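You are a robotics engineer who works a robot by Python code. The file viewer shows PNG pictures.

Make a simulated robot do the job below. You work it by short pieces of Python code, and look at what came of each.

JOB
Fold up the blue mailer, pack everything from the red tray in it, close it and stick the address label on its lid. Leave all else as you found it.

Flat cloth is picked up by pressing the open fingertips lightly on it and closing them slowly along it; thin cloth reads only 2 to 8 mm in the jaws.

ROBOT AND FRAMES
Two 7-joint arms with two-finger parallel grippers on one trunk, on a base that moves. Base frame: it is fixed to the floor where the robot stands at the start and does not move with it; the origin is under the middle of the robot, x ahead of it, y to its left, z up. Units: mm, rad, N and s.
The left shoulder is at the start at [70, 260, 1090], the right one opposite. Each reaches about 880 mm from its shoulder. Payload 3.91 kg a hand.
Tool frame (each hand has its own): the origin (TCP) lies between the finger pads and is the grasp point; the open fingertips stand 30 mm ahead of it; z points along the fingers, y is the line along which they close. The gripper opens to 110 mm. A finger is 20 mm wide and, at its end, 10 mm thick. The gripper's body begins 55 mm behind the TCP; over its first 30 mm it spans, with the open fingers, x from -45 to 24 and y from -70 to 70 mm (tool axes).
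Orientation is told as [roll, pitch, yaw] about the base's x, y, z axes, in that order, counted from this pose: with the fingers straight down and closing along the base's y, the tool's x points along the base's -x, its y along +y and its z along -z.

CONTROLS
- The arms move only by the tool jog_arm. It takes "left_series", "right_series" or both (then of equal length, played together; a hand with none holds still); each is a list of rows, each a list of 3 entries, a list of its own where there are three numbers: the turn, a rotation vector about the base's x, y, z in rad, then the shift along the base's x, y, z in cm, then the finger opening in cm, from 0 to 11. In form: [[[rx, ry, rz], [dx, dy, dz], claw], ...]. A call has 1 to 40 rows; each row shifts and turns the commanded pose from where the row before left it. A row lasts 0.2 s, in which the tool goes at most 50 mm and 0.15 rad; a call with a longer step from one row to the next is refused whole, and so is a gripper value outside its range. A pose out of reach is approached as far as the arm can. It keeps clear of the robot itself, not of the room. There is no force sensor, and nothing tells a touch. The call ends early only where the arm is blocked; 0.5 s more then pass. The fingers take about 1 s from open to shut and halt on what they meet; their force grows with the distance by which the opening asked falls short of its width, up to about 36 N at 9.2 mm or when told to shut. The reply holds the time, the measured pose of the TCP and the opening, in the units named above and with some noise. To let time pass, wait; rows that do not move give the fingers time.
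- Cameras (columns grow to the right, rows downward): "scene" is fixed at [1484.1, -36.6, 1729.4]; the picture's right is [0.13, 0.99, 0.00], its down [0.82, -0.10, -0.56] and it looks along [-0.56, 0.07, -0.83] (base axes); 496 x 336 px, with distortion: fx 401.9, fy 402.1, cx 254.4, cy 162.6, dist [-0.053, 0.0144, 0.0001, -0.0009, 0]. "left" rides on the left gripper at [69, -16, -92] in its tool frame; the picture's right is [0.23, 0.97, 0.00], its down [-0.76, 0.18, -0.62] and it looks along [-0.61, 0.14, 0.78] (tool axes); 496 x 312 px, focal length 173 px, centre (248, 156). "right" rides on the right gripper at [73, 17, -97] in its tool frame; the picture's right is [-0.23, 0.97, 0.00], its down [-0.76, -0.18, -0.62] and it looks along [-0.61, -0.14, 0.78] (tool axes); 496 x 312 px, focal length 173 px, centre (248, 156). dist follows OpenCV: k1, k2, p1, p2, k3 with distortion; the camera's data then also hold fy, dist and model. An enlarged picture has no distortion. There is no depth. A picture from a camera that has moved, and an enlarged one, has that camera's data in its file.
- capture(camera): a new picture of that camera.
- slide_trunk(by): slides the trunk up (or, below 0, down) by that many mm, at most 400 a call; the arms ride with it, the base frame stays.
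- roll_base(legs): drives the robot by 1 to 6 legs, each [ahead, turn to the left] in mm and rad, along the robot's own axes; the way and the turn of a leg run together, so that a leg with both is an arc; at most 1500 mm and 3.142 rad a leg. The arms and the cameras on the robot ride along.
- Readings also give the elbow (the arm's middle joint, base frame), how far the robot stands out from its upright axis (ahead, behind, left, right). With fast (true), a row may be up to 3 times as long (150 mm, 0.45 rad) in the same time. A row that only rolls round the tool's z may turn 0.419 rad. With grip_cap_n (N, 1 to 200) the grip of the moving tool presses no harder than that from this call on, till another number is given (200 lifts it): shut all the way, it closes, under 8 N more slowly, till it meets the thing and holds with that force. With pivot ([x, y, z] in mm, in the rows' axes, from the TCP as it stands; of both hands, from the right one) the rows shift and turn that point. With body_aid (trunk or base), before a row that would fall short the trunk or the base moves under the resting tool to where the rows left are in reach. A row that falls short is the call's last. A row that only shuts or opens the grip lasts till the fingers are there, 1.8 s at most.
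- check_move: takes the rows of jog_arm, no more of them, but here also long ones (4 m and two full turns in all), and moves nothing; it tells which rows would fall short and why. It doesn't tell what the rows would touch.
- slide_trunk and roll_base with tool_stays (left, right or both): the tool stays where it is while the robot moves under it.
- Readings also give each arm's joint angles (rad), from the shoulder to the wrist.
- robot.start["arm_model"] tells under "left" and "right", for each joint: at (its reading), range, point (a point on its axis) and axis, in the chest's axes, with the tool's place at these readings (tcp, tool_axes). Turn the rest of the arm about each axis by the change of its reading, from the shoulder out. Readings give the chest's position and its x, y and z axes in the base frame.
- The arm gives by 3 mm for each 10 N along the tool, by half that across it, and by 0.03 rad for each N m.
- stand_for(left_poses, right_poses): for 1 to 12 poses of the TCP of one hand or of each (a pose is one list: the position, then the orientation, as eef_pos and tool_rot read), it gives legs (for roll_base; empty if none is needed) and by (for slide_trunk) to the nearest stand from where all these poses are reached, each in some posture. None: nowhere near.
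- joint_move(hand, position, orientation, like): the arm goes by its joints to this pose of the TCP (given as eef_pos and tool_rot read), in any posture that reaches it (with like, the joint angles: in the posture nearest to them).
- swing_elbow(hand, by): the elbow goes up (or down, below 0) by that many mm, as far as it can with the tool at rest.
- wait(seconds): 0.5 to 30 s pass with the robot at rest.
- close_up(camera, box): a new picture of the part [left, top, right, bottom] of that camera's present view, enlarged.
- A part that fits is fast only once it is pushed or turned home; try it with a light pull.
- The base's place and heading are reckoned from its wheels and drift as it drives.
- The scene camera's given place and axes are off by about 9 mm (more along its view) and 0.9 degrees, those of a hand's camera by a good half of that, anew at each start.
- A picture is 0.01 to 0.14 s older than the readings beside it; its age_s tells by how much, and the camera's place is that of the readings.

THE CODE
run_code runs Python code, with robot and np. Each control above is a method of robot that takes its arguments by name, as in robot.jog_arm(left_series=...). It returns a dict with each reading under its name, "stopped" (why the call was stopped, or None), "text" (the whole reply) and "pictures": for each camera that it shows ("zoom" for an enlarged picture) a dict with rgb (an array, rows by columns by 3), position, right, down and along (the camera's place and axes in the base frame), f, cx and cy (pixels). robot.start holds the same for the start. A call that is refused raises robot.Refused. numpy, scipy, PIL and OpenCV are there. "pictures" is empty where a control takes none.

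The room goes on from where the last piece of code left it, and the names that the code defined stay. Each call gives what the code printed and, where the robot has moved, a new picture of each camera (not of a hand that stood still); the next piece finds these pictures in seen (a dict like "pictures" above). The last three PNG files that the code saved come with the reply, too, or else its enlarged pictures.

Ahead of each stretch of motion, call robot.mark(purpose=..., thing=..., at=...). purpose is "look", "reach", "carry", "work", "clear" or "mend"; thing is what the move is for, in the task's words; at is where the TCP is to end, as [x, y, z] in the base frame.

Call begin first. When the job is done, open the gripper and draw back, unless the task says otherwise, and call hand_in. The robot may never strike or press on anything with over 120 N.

Request:
begin()

```text
The code runs in /workdir/runs/start0.
time: 0.0
left_eef_pos: [574.8, 262.4, 1070.0]
left_tool_rot: [-0.001, -0.001, 0.0]
left_opening: 110.2
left_joint angles: [2.299, 0.365, -2.164, 1.356, -1.459, 0.714, 2.396]
left_elbow: [351.6, 371.3, 1317.4]
right_eef_pos: [353.4, -155.5, 1040.9]
right_tool_rot: [0.002, -0.003, 0.001]
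right_opening: 110.2
right_joint angles: [2.292, 0.473, -1.6, 2.34, -1.3, 0.661, -2.761]
right_elbow: [334.3, -405.7, 1320.3]
trunk travel left (down, up): [-600.0, 340.0]
robot x, y, heading: [1.5, 1.1, 0.001]
stands out: [630.0, 284.0, 454.0, 468.0]
chest position: [0.8, 0.6, 1089.7]
chest axes: [[1.0, 0.0, -0.0002], [0.0, 1.0, 0.0], [0.0002, 0.0, 1.0]]
at 0 s; pictures: scene, right, left
```

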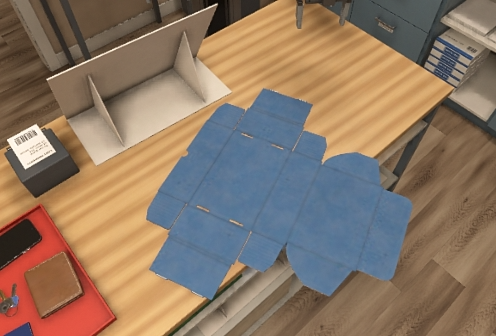

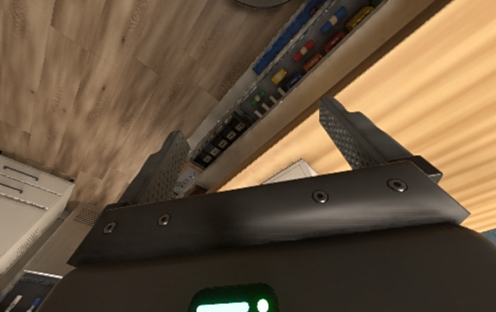

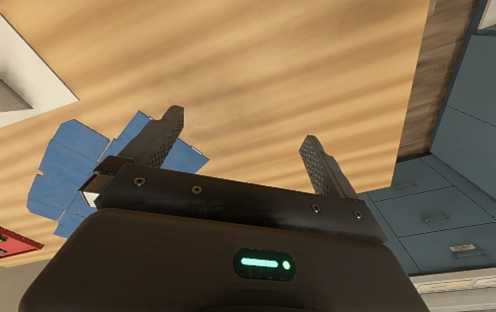

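```python
import numpy as np, cv2, json
from PIL import Image
print(robot.start.keys())
for k,v in robot.start.items():
    if k not in('pictures',): print(k, v)
for c,p in robot.start['pictures'].items():
    print(c,{k:v for k,v in p.items() if k!='rgb'})
im=Image.fromarray(robot.start['pictures']['scene']['rgb']); im.resize((1488,1008),Image.LANCZOS).save('s0.png')
```

```text
dict_keys(['stopped', 'text', 'time', 'left_eef_pos', 'left_tool_rot', 'left_opening', 'left_joint angles', 'left_elbow', 'right_eef_pos', 'right_tool_rot', 'right_opening', 'right_joint angles', 'right_elbow', 'trunk travel left (down, up)', 'robot x, y, heading', 'stands out', 'chest position', 'chest axes', 'pictures', 'arm_model'])
stopped None
text time: 0.0
left_eef_pos: [574.8, 262.4, 1070.0]
left_tool_rot: [-0.001, -0.001, 0.0]
left_opening: 110.2
left_joint angles: [2.299, 0.365, -2.164, 1.356, -1.459, 0.714, 2.396]
left_elbow: [351.6, 371.3, 1317.4]
right_eef_pos: [353.4, -155.5, 1040.9]
right_tool_rot: [0.002, -0.003, 0.001]
right_opening: 110.2
right_joint angles: [2.292, 0.473, -1.6, 2.34, -1.3, 0.661, -2.761]
right_elbow: [334.3, -405.7, 1320.3]
trunk travel left (down, up): [-600.0, 340.0]
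robot x, y, heading: [1.5, 1.1, 0.001]
stands out: [630.0, 284.0, 454.0, 468.0]
chest position: [0.8, 0.6, 1089.7]
chest axes: [[1.0, 0.0, -0.0002], [0.0, 1.0, 0.0], [0.0002, 0.0, 1.0]]
time 0.0
left_eef_pos [574.8, 262.4, 1070.0]
left_tool_rot [-0.001, -0.001, 0.0]
left_opening 110.2
left_joint angles [2.299, 0.365, -2.164, 1.356, -1.459, 0.714, 2.396]
left_elbow [351.6, 371.3, 1317.4]
right_eef_pos [353.4, -155.5, 1040.9]
right_tool_rot [0.002, -0.003, 0.001]
right_opening 110.2
right_joint angles [2.292, 0.473, -1.6, 2.34, -1.3, 0.661, -2.761]
right_elbow [334.3, -405.7, 1320.3]
trunk travel left (down, up) [-600.0, 340.0]
robot x, y, heading [1.5, 1.1, 0.001]
stands out [630.0, 284.0, 454.0, 468.0]
chest position [0.8, 0.6, 1089.7]
chest axes [[1.0, 0.0, -0.0002], [0.0, 1.0, 0.0], [0.0002, 0.0, 1.0]]
arm_model {'left': {'at': [2.29912, 0.36425, -2.16421, 1.35664, -1.45997, 0.71367, 2.39616], 'range': [[-1.15192, 2.96706], [-0.40143, 2.56563], [-2.56563, 2.56563], [0.03491, 2.51327], [-1.46608, 1.46608], [-2.00713, 2.00713], [-3.00197, 3.00197]], 'point': [[69.8, 187.8, 0.1], [69.8, 260.1, 0.1], [149.0, 300.6, 70.7], [352.0, 370.9, 228.6], [538.0, 228.7, 229.6], [575.4, 263.1, 171.0], [575.4, 263.1, 116.0]], 'axis': [[0.0, -1.0, 0.0], [-0.6657, 0.0, 0.7462], [-0.6973, -0.3562, -0.622], [0.4033, 0.5225, -0.7512], [-0.5553, -0.5128, -0.6547], [-0.6783, 0.7348, -0.0002], [-0.0003, 0.0001, 1.0]], 'slides': [False, False, False, False, False, False, False], 'tcp': [575.4, 263.1, -19.0], 'tool_axes': [[-1.0, 0.0, -0.0003], [0.0, 1.0, -0.0001], [0.0003, -0.0001, -1.0]]}, 'right': {'at': [2.29197, 0.47333, -1.59994, 2.34031, -1.30079, 0.66165, -2.76129], 'range': [[-1.15192, 2.96706], [-0.40143, 2.56563], [-2.56563, 2.56563], [0.03491, 2.51327], [-1.46608, 1.46608], [-2.00713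, 2.00713], [-3.00197, 3.00197]], 'point': [[69.8, -187.8, 0.1], [69.8, -260.2, 0.1], [145.7, -311.9, 66.8], [333.9, -405.1, 231.1], [308.9, -174.1, 201.9], [353.3, -156.3, 140.8], [353.4, -156.2, 85.8]], 'axis': [[0.0, -1.0, 0.0], [0.6603, 0.0, -0.751], [0.6684, -0.4559, 0.5877], [-0.6501, 0.0259, 0.7594], [0.7316, 0.2916, 0.6163], [-0.3714, 0.9285, 0.0016], [0.0016, 0.0023, -1.0]], 'slides': [False, False, False, False, False, False, False], 'tcp': [353.6, -155.8, -49.2], 'tool_axes': [[-1.0, -0.0002, -0.0016], [-0.0002, 1.0, 0.0023], [0.0016, 0.0023, -1.0]]}}
scene {'position': array([1484.1,  -36.6, 1729.4]), 'right': array([0.1256, 0.9921, 0.    ]), 'down': array([ 0.8189, -0.1037, -0.5646]), 'along': array([-0.5601,  0.0709, -0.8254]), 'f': 401.9, 'cx': 254.4, 'cy': 162.6, 'fy': 402.1, 'dist': array([-0.053 ,  0.0144,  0.0001, -0.0009,  0.    ]), 'model': 'radial', 'age_s': 0.11}
right {'position': array([ 281.6, -137.9, 1138.3]), 'right': array([0.2286, 0.9735, 0.003 ]), 'down': array([ 0.7607, -0.1806,  0.6234]), 'along': array([ 0.6075, -0.1402, -0.7818]), 'f': 173.1, 'cx': 248.0, 'cy': 156.0, 'age_s': 0.03}
left {'position': array([ 507. ,  246.5, 1162.1]), 'right': array([-2.257e-01,  9.742e-01, -9.000e-04]), 'down': array([0.7616, 0.1769, 0.6234]), 'along': array([ 0.6075,  0.14  , -0.7818]), 'f': 173.1, 'cx': 248.0, 'cy': 156.0, 'age_s': 0.037}
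at 0 s; pictures: s0.png
```

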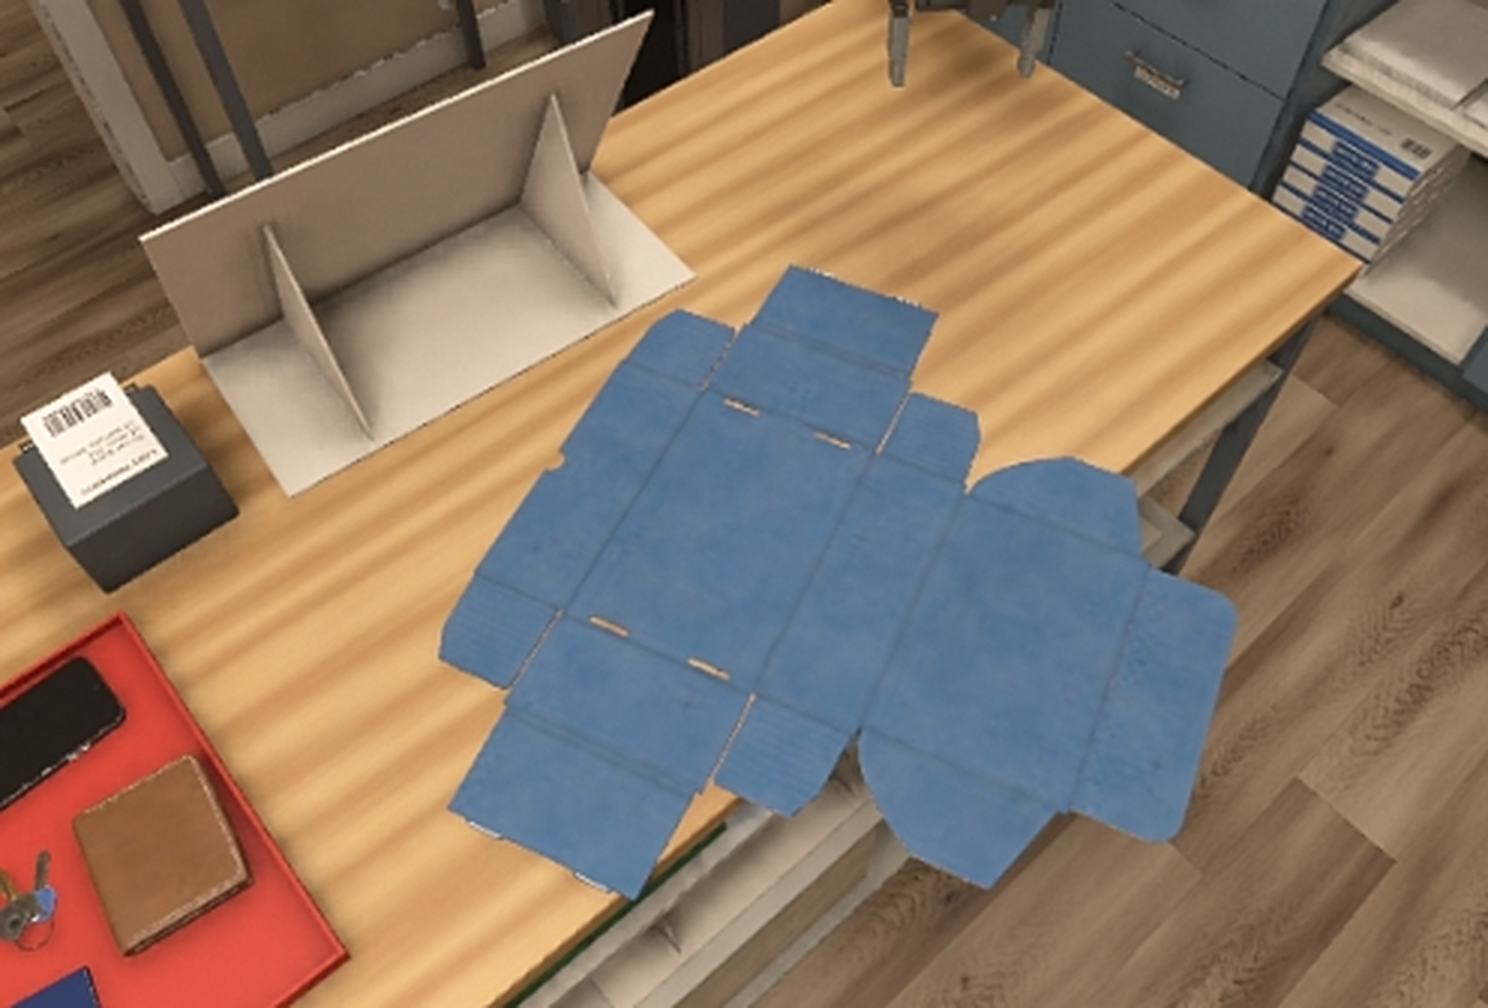

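```python
Z={}
def zoom(cam,box,name=None):
    r=robot.close_up(camera=cam,box=box)
    p=r['pictures']['zoom']
    if name:
        Z[name]=p; Image.fromarray(p['rgb']).save(name+'.png')
    return p
p=zoom('scene',[130,70,430,310],'z_all')
print({k:v for k,v in p.items() if k!='rgb'},p['rgb'].shape)
p=zoom('scene',[0,100,150,336],'z_tray')
print({k:v for k,v in p.items() if k!='rgb'},p['rgb'].shape)
p=zoom('left',[0,80,240,280],'z_left')
print({k:v for k,v in p.items() if k!='rgb'},p['rgb'].shape)
```

```text
{'position': array([1484.1,  -36.6, 1729.4]), 'right': array([0.1256, 0.9921, 0.    ]), 'down': array([ 0.8189, -0.1037, -0.5646]), 'along': array([-0.5601,  0.0709, -0.8254]), 'f': 545.5, 'cx': 211.9, 'cy': 127.2, 'age_s': 0.11} (331, 496, 3)
{'position': array([1484.1,  -36.6, 1729.4]), 'right': array([0.1256, 0.9921, 0.    ]), 'down': array([ 0.8189, -0.1037, -0.5646]), 'along': array([-0.5601,  0.0709, -0.8254]), 'f': 549.8, 'cx': 367.8, 'cy': 87.2, 'age_s': 0.11} (331, 496, 3)
{'position': array([ 507. ,  246.5, 1162.1]), 'right': array([-2.257e-01,  9.742e-01, -9.000e-04]), 'down': array([0.7616, 0.1769, 0.6234]), 'along': array([ 0.6075,  0.14  , -0.7818]), 'f': 270.0, 'cx': 386.9, 'cy': 118.6, 'age_s': 0.037} (312, 496, 3)
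at 0 s; pictures: z_all.png, z_tray.png, z_left.png
```

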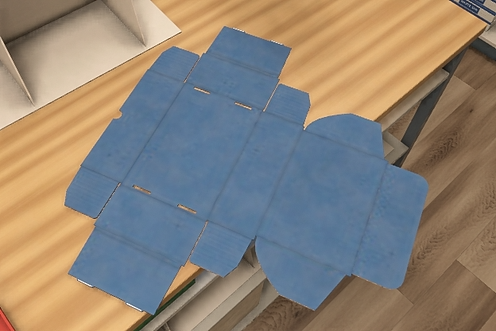

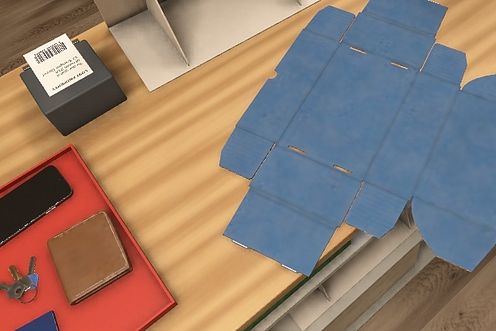

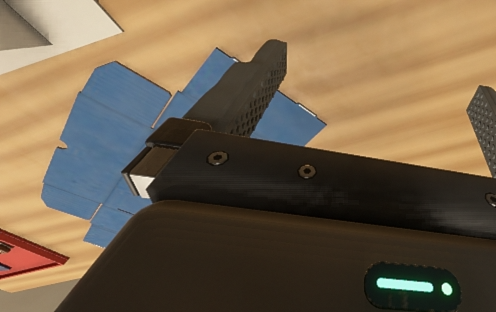

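```python
def ray(p,u,v):
    x=(u-p['cx'])/p['f']; y=(v-p['cy'])/p.get('fy',p['f'])
    if 'dist' in p:
        xy=cv2.undistortPoints(np.array([[[u,v]]],float),np.array([[p['f'],0,p['cx']],[0,p['fy'],p['cy']],[0,0,1]]),np.array(p['dist']))[0,0]; x,y=xy
    d=np.array(p['right'])*x+np.array(p['down'])*y+np.array(p['along'])
    return np.array(p['position'],float),d/np.linalg.norm(d)
def onz(p,u,v,z):
    o,d=ray(p,u,v); return o+d*(z-o[2])/d[2]
def proj(p,P):
    P=np.asarray(P,float); q=P-np.array(p['position'])
    zc=q@np.array(p['along']); x=q@np.array(p['right'])/zc; y=q@np.array(p['down'])/zc
    if 'dist' in p:
        k1,k2,p1,p2,k3=p['dist']; r2=x*x+y*y; s=1+k1*r2+k2*r2*r2+k3*r2**3
        x,y=x*s+2*p1*x*y+p2*(r2+2*x*x), y*s+p1*(r2+2*y*y)+2*p2*x*y
    return np.stack([p['cx']+p['f']*x,p['cy']+p.get('fy',p['f'])*y],-1)
def tri(rays):
    A=np.zeros((3,3));b=np.zeros(3)
    for o,d in rays:
        M=np.eye(3)-np.outer(d,d);A+=M;b+=M@o
    P=np.linalg.solve(A,b)
    return P,[np.linalg.norm(np.cross(P-o,d)) for o,d in rays]
def mosaic(cam,box,k=4,name=None):
    # undistorted enlarged picture, k times, over box (pixels of the ideal pinhole)
    base=robot.capture(camera=cam)['pictures'][cam]
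    H,W=base['rgb'].shape[:2]
    l,t,r,b=box
    out=dict(position=base['position'],right=base['right'],down=base['down'],along=base['along'],f=base['f']*k,cx=(base['cx']-l)*k,cy=(base['cy']-t)*k)
    w,h=int((r-l)*k),int((b-t)*k)
    img=np.zeros((h,w,3),np.float32); wt=np.zeros((h,w,1),np.float32)
    tw,th=W/k,H/k
    nx=max(1,int(np.ceil((r-l-tw)/(tw*0.88)))+1); ny=max(1,int(np.ceil((b-t-th)/(th*0.88)))+1)
    uu,vv=np.meshgrid(np.arange(w),np.arange(h))
    D=np.array(out['along'])+((uu-out['cx'])/out['f'])[...,None]*np.array(out['right'])+((vv-out['cy'])/out['f'])[...,None]*np.array(out['down'])
    for x0 in np.linspace(l,max(l,r-tw),nx):
        for y0 in np.linspace(t,max(t,b-th),ny):
            x1=min(max(x0,0),W-tw);y1=min(max(y0,0),H-th)
            z=robot.close_up(camera=cam,box=[float(x1),float(y1),float(x1+tw),float(y1+th)])['pictures']['zoom']
            m=proj(z,np.array(z['position'])+D*1000).astype(np.float32)
            hh,ww=z['rgb'].shape[:2]
            a=np.clip(np.minimum(np.minimum(m[...,0],ww-1-m[...,0]),np.minimum(m[...,1],hh-1-m[...,1])),0,20)[...,None]
            img+=a*cv2.remap(z['rgb'],m[...,0],m[...,1],cv2.INTER_CUBIC); wt+=a
    out['rgb']=np.clip(img/np.maximum(wt,1e-6),0,255).astype(np.uint8)
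    if name: Z[name]=out; Image.fromarray(out['rgb']).save(name+'.png')
    return out
import time
t0=time.time()
m=mosaic('scene',[130,70,430,310],5,'m0')
print(time.time()-t0)
m=mosaic('left',[0,10,240,270],5,'ml0')
m=mosaic('scene',[0,100,150,336],5,'mt0')
print(robot.capture(camera='scene')['text'][:200])
```

```text
16.617570877075195
taken
at 0 s; pictures: m0.png, ml0.png, mt0.png
```

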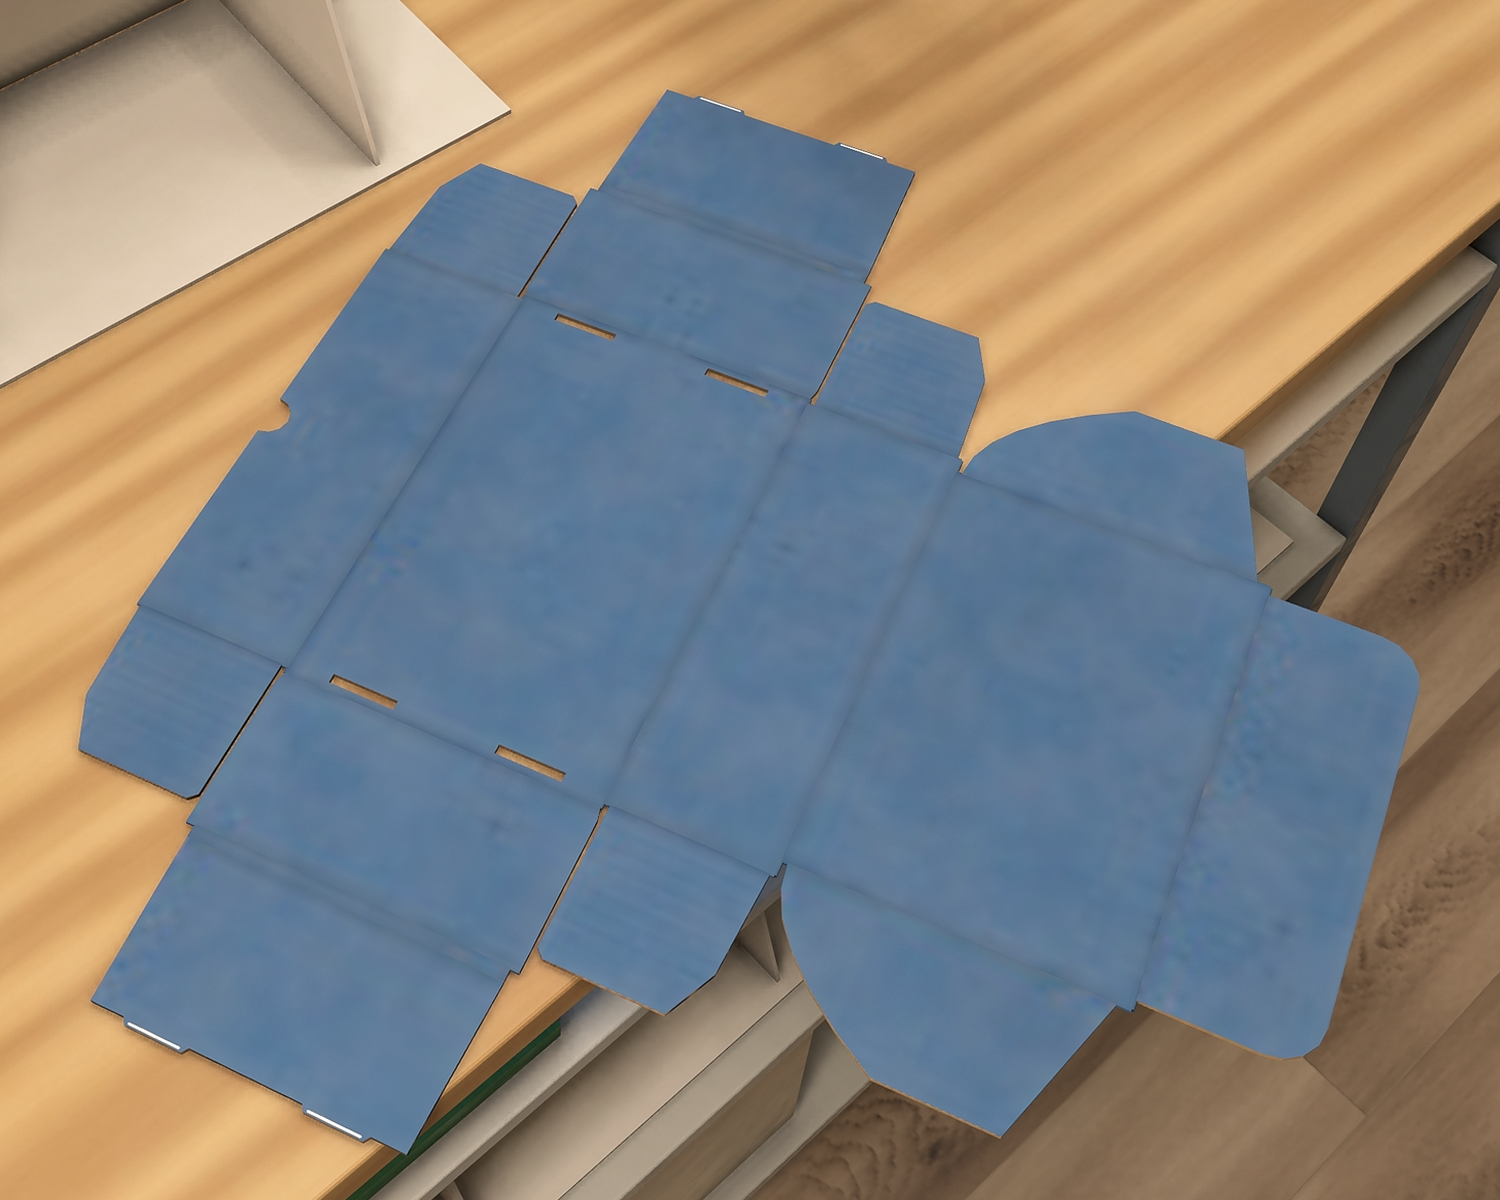

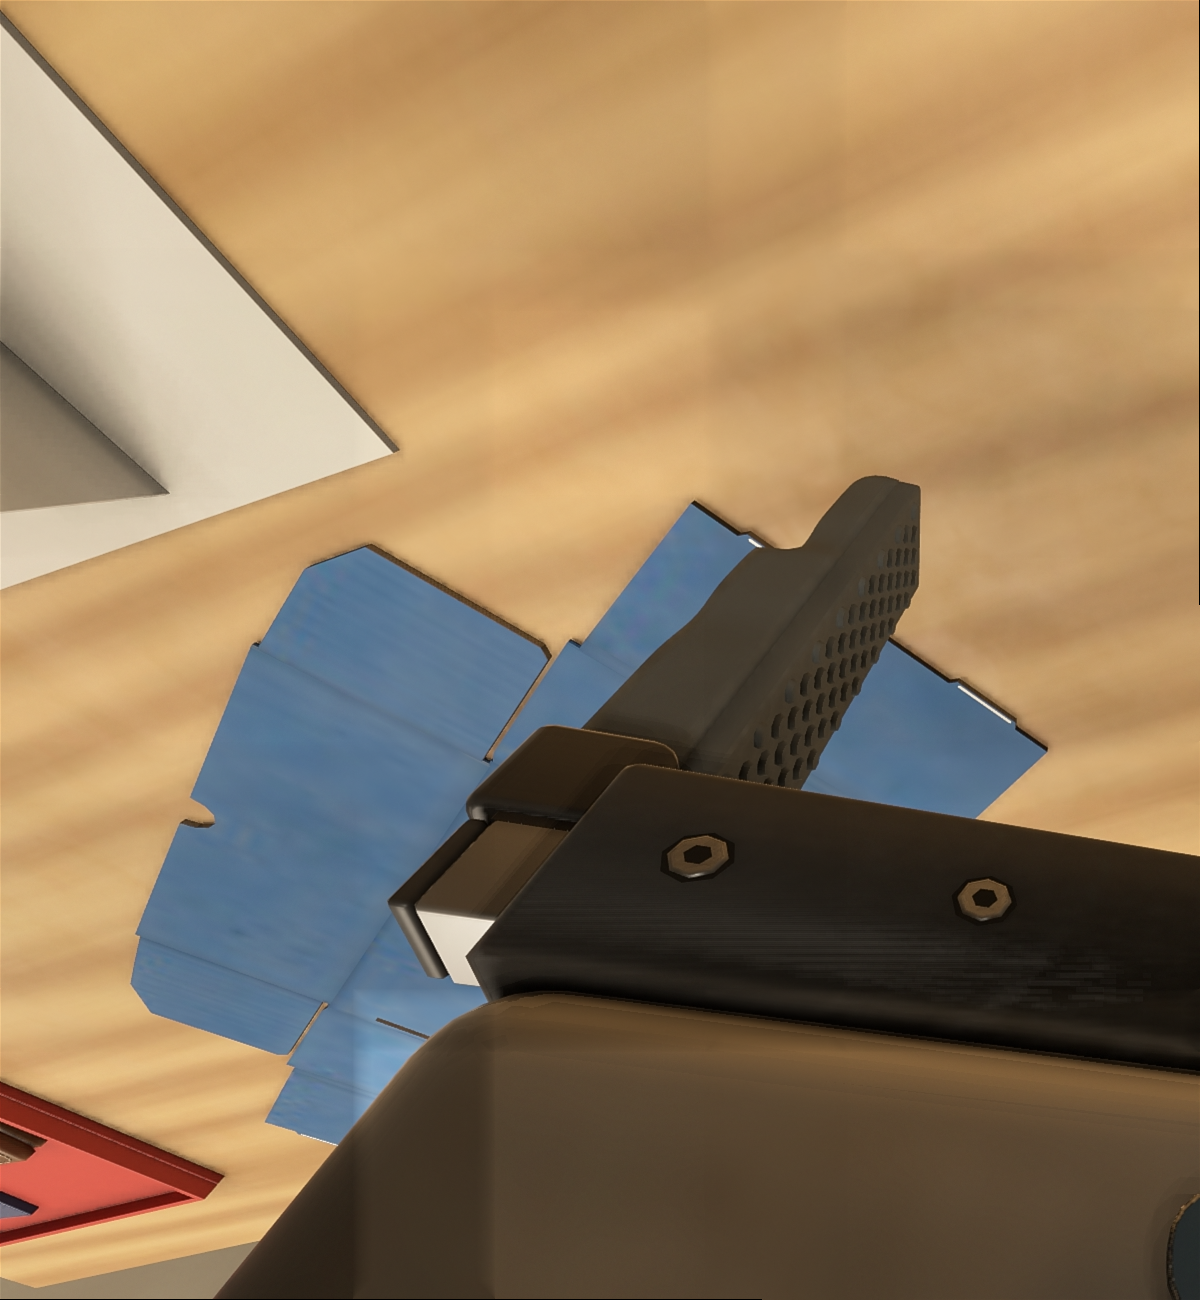

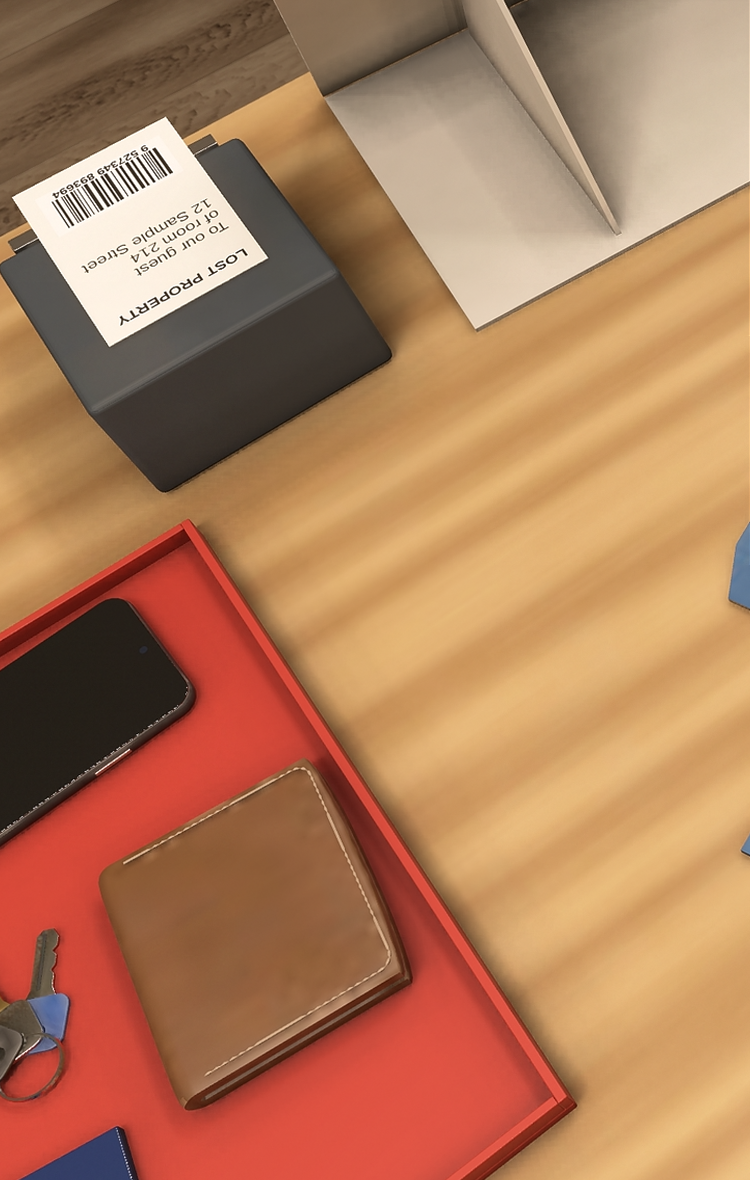

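```python
pairs=[((510,111),(398,451)),((667,90),(693,503)),((914,171),(1046,749)),((481,164),(367,546)),((281,401),(190,798)),((137,604),(136,934)),((91,1000),(265,1122)),((519,296),(487,761)),((283,667),(325,1004)),((386,249),(253,645))]
for a,b in pairs:
    P,e=tri([ray(Z['m0'],*a),ray(Z['ml0'],*b)]); print(P.round(1),np.round(e,1))
P,e=tri([ray(Z['mt0'],577,1104),ray(Z['ml0'],223,1177)]);print(P,e)
ms=mosaic('scene',[250,0,400,60],5,'mg0')
mr=mosaic('right',[100,0,496,220],3,'mr0')
```

```text
[666.8   4.6 891.2] [2.9 2.9]
[662.9  95.7 893.5] [2.3 2.3]
[742.1 221.2 894.8] [0.6 0.6]
[705.7 -16.1 892.1] [2. 2.]
[ 855.1 -134.1  891.4] [0.3 0.3]
[ 967.2 -207.3  890.8] [0.3 0.3]
[1161.3 -226.6  891.4] [2.3 2.3]
[802.6  -4.6 892.2] [1.4 1.4]
[1010.8 -138.9  891.6] [0.9 0.9]
[760.7 -73.1 891.6] [1.7 1.7]
[1256.85466669 -290.61981174  889.69895429] [np.float64(3.3742389169855262), np.float64(3.374238916985588)]
at 0 s; pictures: mg0.png, mr0.png
```

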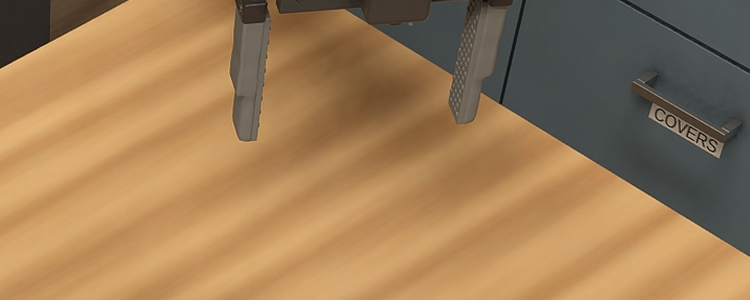

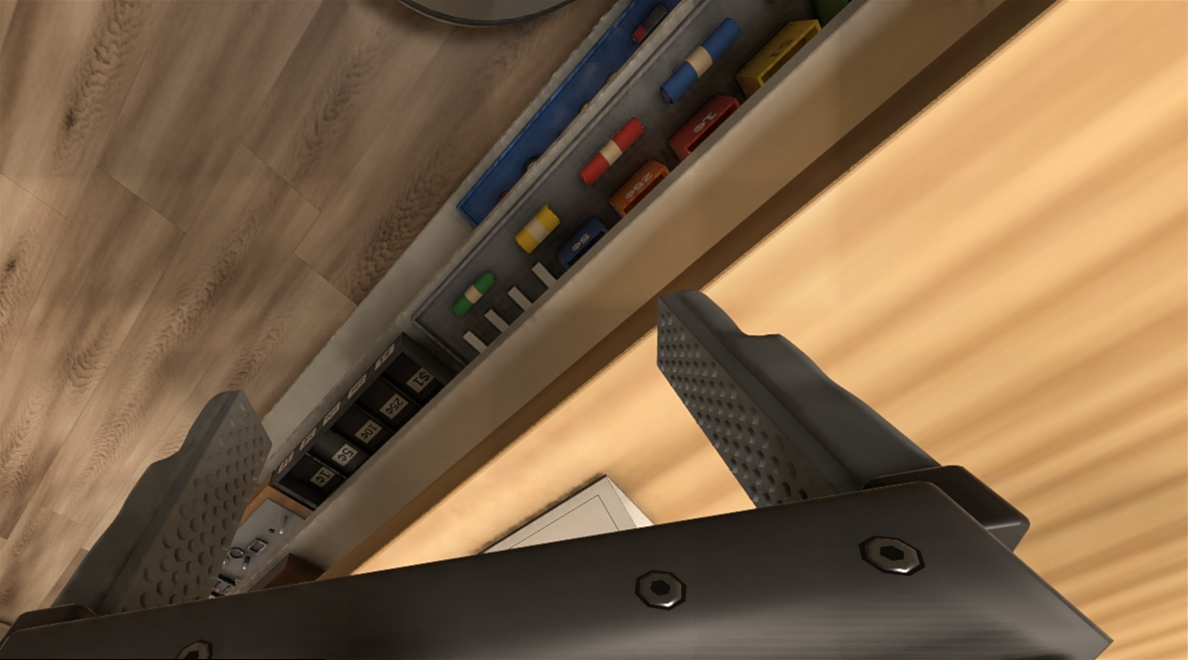

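```python
full=mosaic('scene',[0,0,496,336],3,'mfull')
def topdown(p,z,xr,yr,s=1.0,name=None,grid=50,frame=None):
    # picture: up = +x, left = +y (in frame coordinates (origin, angle))
    xs=np.arange(xr[1],xr[0],-1/s); ys=np.arange(yr[1],yr[0],-1/s)
    X,Y=np.meshgrid(xs,ys,indexing='ij')
    if frame is not None:
        (ox,oy),a=frame; X,Y=ox+X*np.cos(a)-Y*np.sin(a), oy+X*np.sin(a)+Y*np.cos(a)
    P=np.stack([X,Y,np.full_like(X,z)],-1)
    m=proj(p,P).astype(np.float32)
    m[((P-np.array(p['position']))@np.array(p['along']))<1]=-100
    img=cv2.remap(p['rgb'],m[...,0],m[...,1],cv2.INTER_CUBIC)
    if grid:
        ov=img.copy()
        for x in np.arange(np.ceil(xr[0]/grid)*grid,xr[1],grid):
            v=int(round((xr[1]-x)*s)); cv2.line(ov,(0,v),(img.shape[1],v),(255,255,255),1); cv2.putText(img,'%d'%x,(2,v-2),0,0.4,(0,255,0),1);cv2.putText(ov,'%d'%x,(2,v-2),0,0.4,(0,255,0),1)
        for y in np.arange(np.ceil(yr[0]/grid)*grid,yr[1],grid):
            u=int(round((yr[1]-y)*s)); cv2.line(ov,(u,0),(u,img.shape[0]),(255,255,255),1); cv2.putText(img,'%d'%y,(u+2,12),0,0.4,(0,255,0),1);cv2.putText(ov,'%d'%y,(u+2,12),0,0.4,(0,255,0),1)
        img=cv2.addWeighted(img,0.7,ov,0.3,0)
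    if name: Image.fromarray(img).save(name+'.png')
    return img
topdown(full,891,(100,1400),(-800,700),0.9,'top0',100);
```

```text
at 0 s; pictures: mfull.png, top0.png
```

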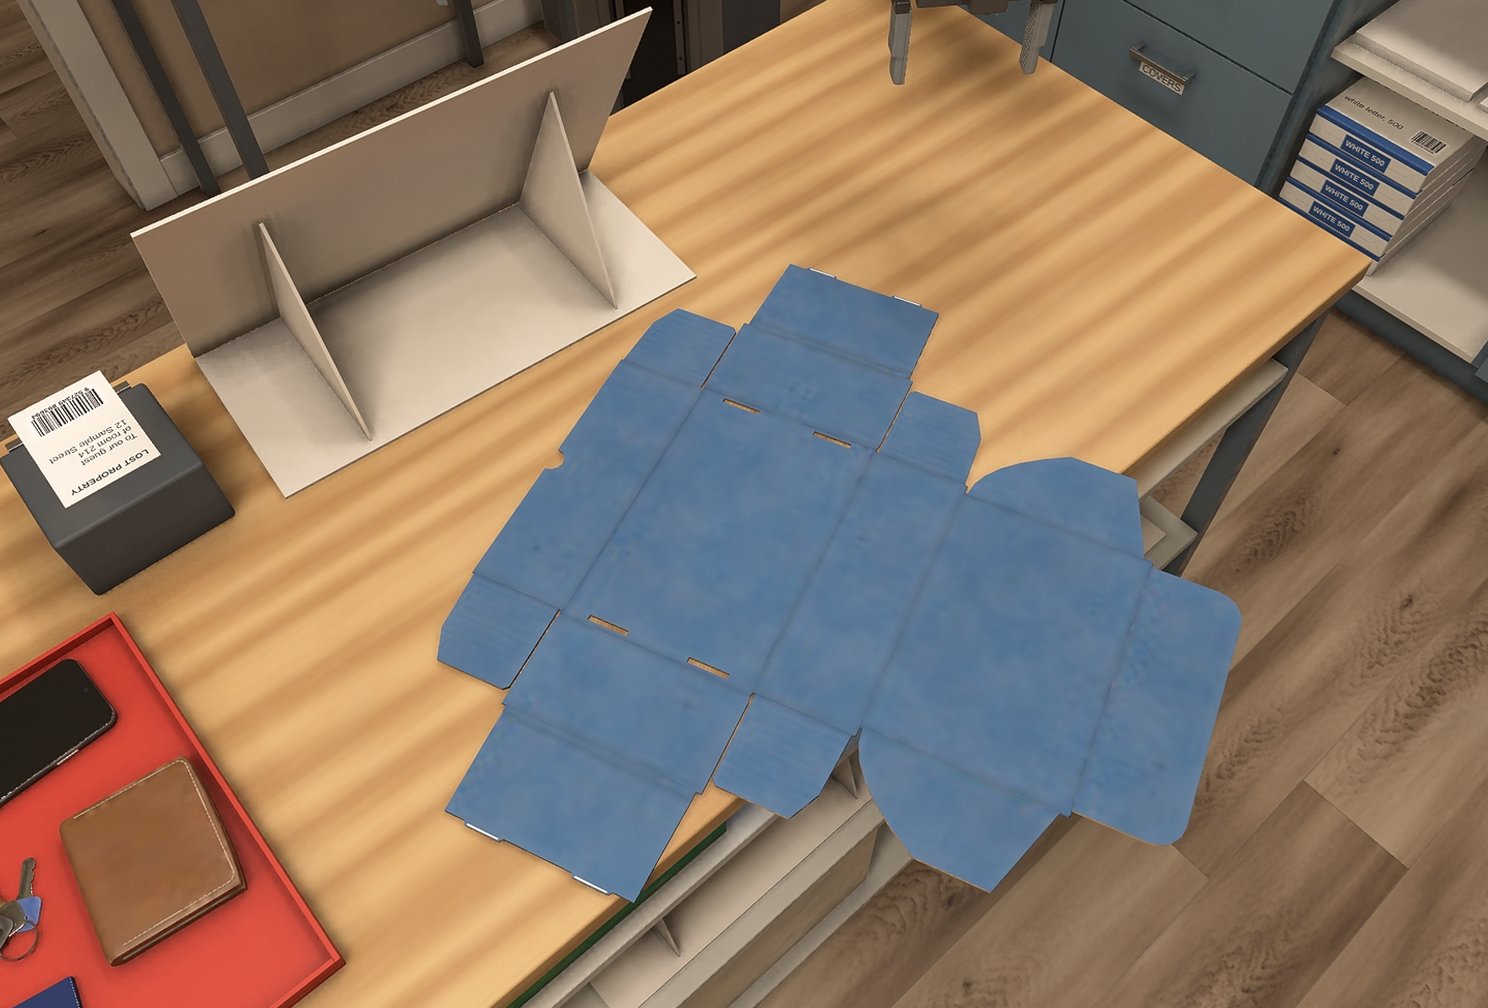

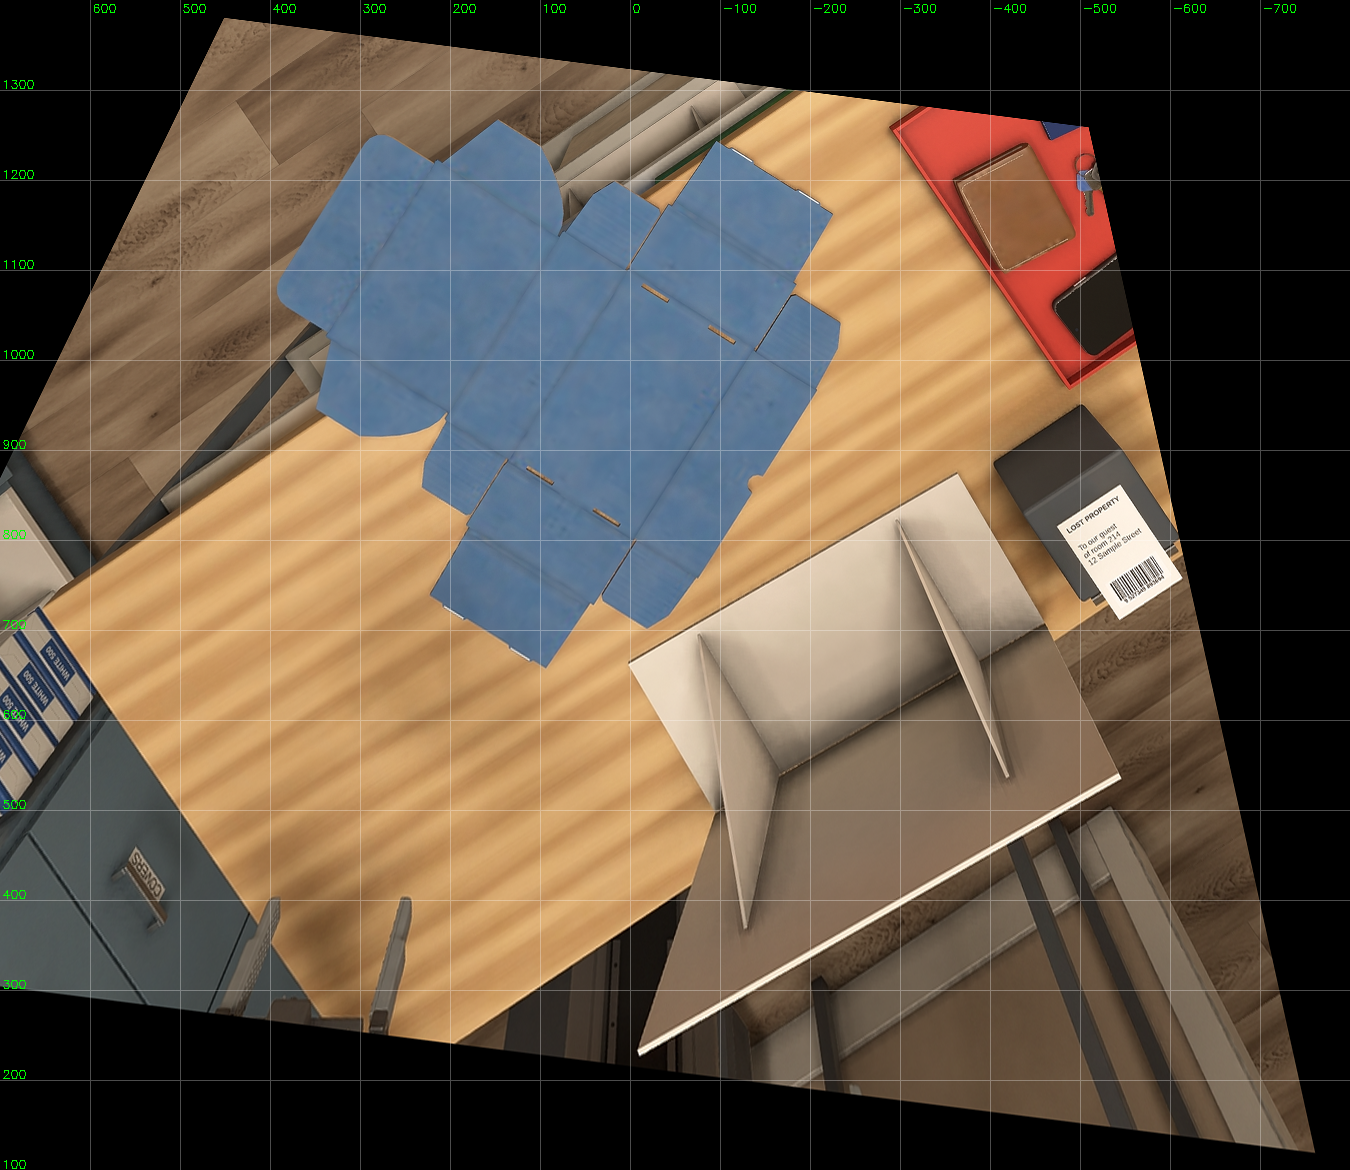

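```python
m0=Z['m0']
pts={'FL':(519,296),'FR':(283,667),'BL':(812,403),'BR':(605,806)}
W_={k:onz(m0,*v,892) for k,v in pts.items()}
for k,v in W_.items(): print(k,v.round(1))
c=np.mean(list(W_.values()),0); b=(W_['FL']+W_['BL']-W_['FR']-W_['BR']); a=(W_['BL']+W_['BR']-W_['FL']-W_['FR'])
print(c,np.degrees(np.arctan2(b[1],b[0]))-90,np.degrees(np.arctan2(a[1],a[0])),np.linalg.norm(a)/2,np.linalg.norm(b)/2)
ang0=np.arctan2(b[1],b[0])-np.pi/2
topdown(m0,892,(-180,430),(-320,320),2.2,'top1',20,frame=(c[:2],ang0));
for uv in [(131,234),(652,8)]:
    print([onz(full,*uv,z).round(0) for z in (1050,1100,1150,1200)])
for uv in [(197,358),(592,171),(696,276),(285,497),(520,203)]: print(onz(full,*uv,892).round(0))
```

```text
FL [801.5  -5.8 892. ]
FR [1011.5 -138.1  892. ]
BL [891.  137.2 892. ]
BR [1101.3    4.1  892. ]
[ 9.51316311e+02 -6.42465294e-01  8.92000000e+02] 57.730063028970335 57.843075932875934 168.415522922637 248.56356486339553
[array([ 716., -448., 1050.]), array([ 773., -417., 1100.]), array([ 829., -387., 1150.]), array([ 886., -357., 1200.])]
[array([ 469.,  -13., 1050.]), array([ 544.,  -15., 1100.]), array([ 618.,  -17., 1150.]), array([ 693.,  -18., 1200.])]
[ 710. -457.  892.]
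[503. -89. 892.]
[664.   2. 892.]
[ 875. -363.  892.]
[ 542. -163.  892.]
at 0 s; pictures: top1.png
```

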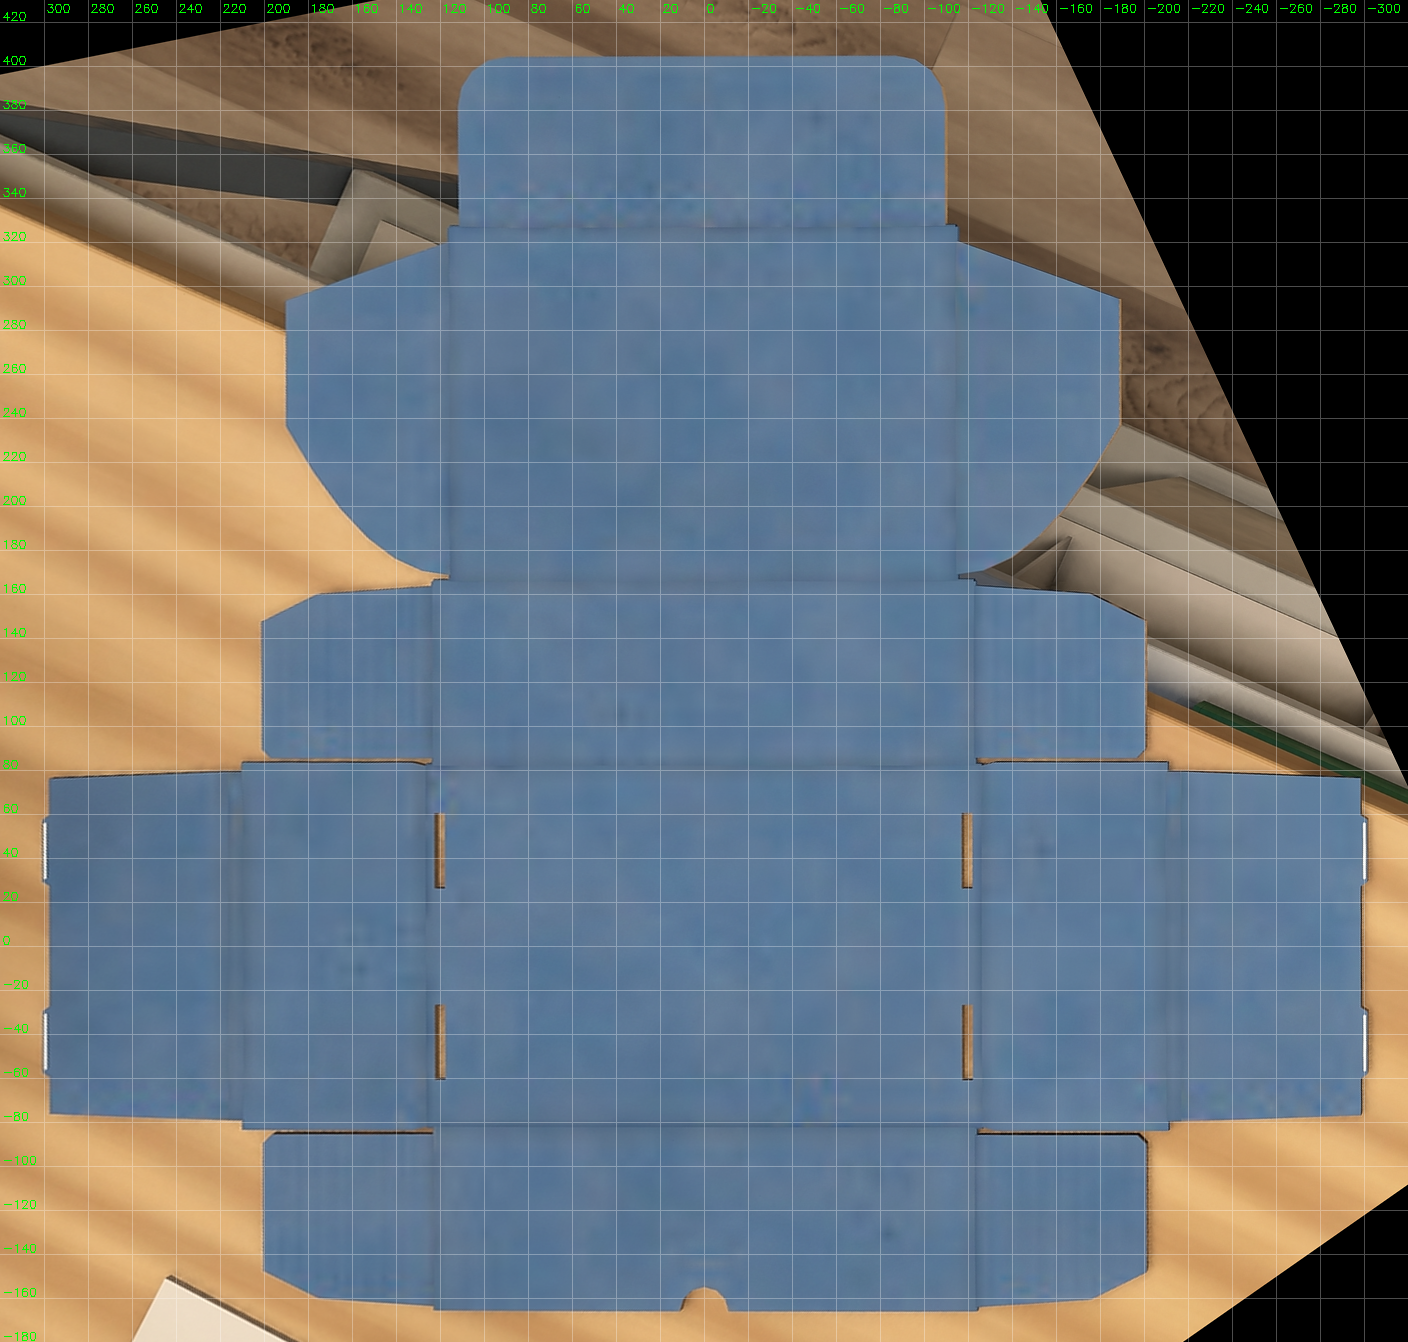

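```python
from scipy.spatial.transform import Rotation as Rot, Slerp
from scipy.optimize import least_squares
R0=np.diag([-1.,1,-1])
def rpy2R(r): return Rot.from_euler('xyz',r).as_matrix()@R0
def R2rpy(R): return Rot.from_matrix(R@R0.T).as_euler('xyz')
def rv(v): return Rot.from_rotvec(v).as_matrix()
def unit(v): v=np.array(v,float); return v/np.linalg.norm(v)
def Rzx(z,x):
    z=unit(z); x=np.array(x,float); x=unit(x-z*(x@z)); return np.stack([x,np.cross(z,x),z],1)
AM=robot.start['arm_model']
def fk(hand,q,full=False):
    m=AM[hand]; R=np.eye(3); t=np.zeros(3); pts=[]
    for i in range(7):
        p=np.array(m['point'][i]); Ri=rv(unit(m['axis'][i])*(q[i]-m['at'][i]))
        pts.append(R@p+t)
        t=R@(p-Ri@p)+t; R=R@Ri
    P=R@np.array(m['tcp'])+t; RR=R@np.array(m['tool_axes']).T
    return (P,RR,pts) if full else (P,RR)
def ik(hand,P,R,q0,w=0.5):
    lo,hi=np.array(AM[hand]['range']).T; q0=np.clip(q0,lo+0.021,hi-0.021)
    def f(q):
        p,r=fk(hand,q); return np.r_[p-P,300*Rot.from_matrix(r@R.T).as_rotvec(),w*(q-q0)]
    s=least_squares(f,q0,bounds=(lo+0.02,hi-0.02),max_nfev=60); return s.x,np.linalg.norm(s.fun[:6])
# table edges
for nm,uv in dict(far_left_corner=(1372,259),far1=(1122,472),far2=(620,895),far3=(495,1003),left1=(1040,57),left2=(960,5),near1=(825,2),near2=(625,106),near3=(187,343),near4=(0,441)).items():
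    print(nm,onz(full,*uv,889).round(0))
for nm,uv in dict(shelf1=(1340,300),shelf2=(1488,405)).items(): print(nm,onz(full,*uv,0).round(0))
L0=robot.start['pictures']['left']
ml=mosaic('left',[250,0,496,312],4,'ml1')
```

```text
far_left_corner [721. 656. 889.]
far1 [936. 341. 889.]
far2 [1237. -104.  889.]
far3 [1296. -190.  889.]
left1 [374. 416. 889.]
left2 [268. 348. 889.]
near1 [242. 193. 889.]
near2 [400. -50. 889.]
near3 [ 687. -470.  889.]
near4 [ 782. -615.  889.]
shelf1 [  12. 1281.   -0.]
shelf2 [ 295. 1446.   -0.]
at 0 s; pictures: ml1.png
```

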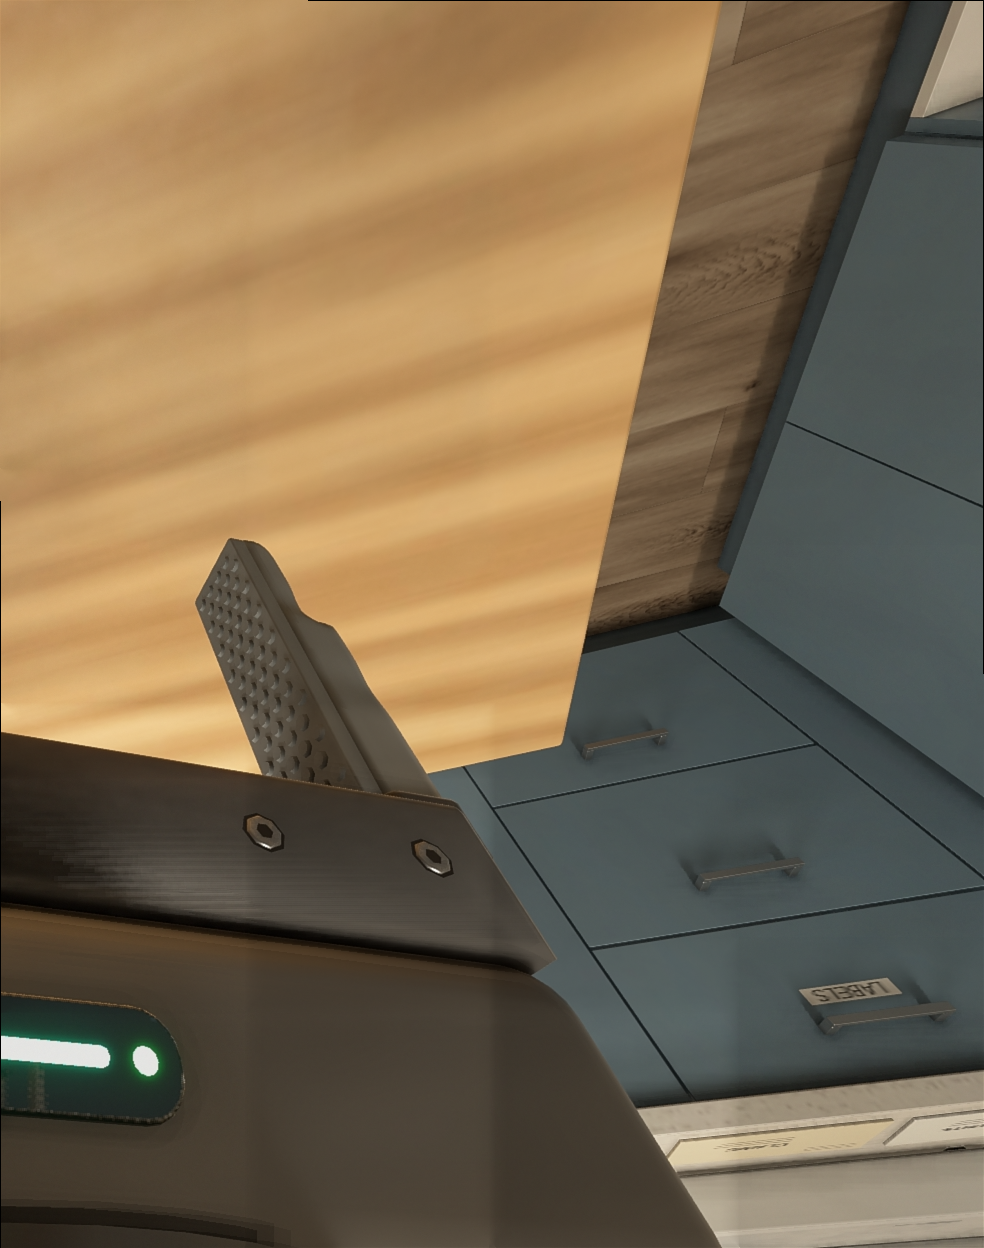

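```python
TA=np.arctan2(656-348,721-268)
print(np.degrees(TA), np.degrees(np.arctan2(-615-193,782-242))+90,np.degrees(np.arctan2(-190-656,1296-721))+90)
TA=np.radians(34.0)
def T(P): return np.array([P[0]*np.cos(TA)+P[1]*np.sin(TA),-P[0]*np.sin(TA)+P[1]*np.cos(TA)]+list(P[2:]))
def Ti(P): return np.array([P[0]*np.cos(TA)-P[1]*np.sin(TA),P[0]*np.sin(TA)+P[1]*np.cos(TA)]+list(P[2:]))
for uv in [(720,570),(905,0),(722,592),(586,622)]: print(uv,T(onz(ml,*uv,0)).round(0))
for uv in [(565,745),(722,0),(430,772)]: print('table',uv,T(onz(ml,*uv,889)).round(0))
for nm,uv in dict(far_left_corner=(1372,259),far1=(1122,472),far2=(620,895),left2=(960,5),near1=(825,2),near4=(0,441)).items(): print(nm,T(onz(full,*uv,889)).round(0))
for nm,uv in dict(shelf1=(1340,300),shelf2=(1488,405),thing=(148,210),thing2=(450,100)).items(): print(nm,T(onz(full,*uv,0)).round(0))
print('base edge',[T(onz(Z['mr0'],*uv,z)).round(0) for uv in [(480,27)] for z in (0,200,300)])
print('near table edge right cam',[T(onz(Z['mr0'],*uv,889)).round(0) for uv in [(1058,0),(325,578)]])
for P in [(505,-90),(664,2),(875,-363),(710,-457),(625,-17),(835,-384)]: print(T(np.array(P)).round(0))
Image.fromarray(robot.start['pictures']['right']['rgb']).resize((992,624),Image.LANCZOS).save('r0.png')
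```

```text
34.21224245129233 33.75547363856531 34.20273299905852
(720, 570) [1818. 1011.    0.]
(905, 0) [ 900. 1009.    0.]
(722, 592) [1883. 1029.    0.]
(586, 622) [1872.  778.    0.]
table (565, 745) [966. 124. 889.]
table (722, 0) [619. 127. 889.]
table (430, 772) [964.  50. 889.]
far_left_corner [964. 140. 889.]
far1 [ 967. -241.  889.]
far2 [ 967. -778.  889.]
left2 [417. 139. 889.]
near1 [309.  25. 889.]
near4 [ 304. -947.  889.]
shelf1 [ 726. 1055.   -0.]
shelf2 [1053. 1034.   -0.]
thing [-1038.  -578.     0.]
thing2 [-927.   84.    0.]
base edge [array([ 179., -203.,    0.]), array([ 175., -215.,  200.]), array([ 173., -221.,  300.])]
near table edge right cam [array([ 308., -111.,  889.]), array([ 298., -553.,  889.])]
[ 368. -357.]
[ 552. -370.]
[ 522. -790.]
[ 333. -776.]
[ 509. -364.]
[ 478. -785.]
at 0 s; pictures: r0.png
```

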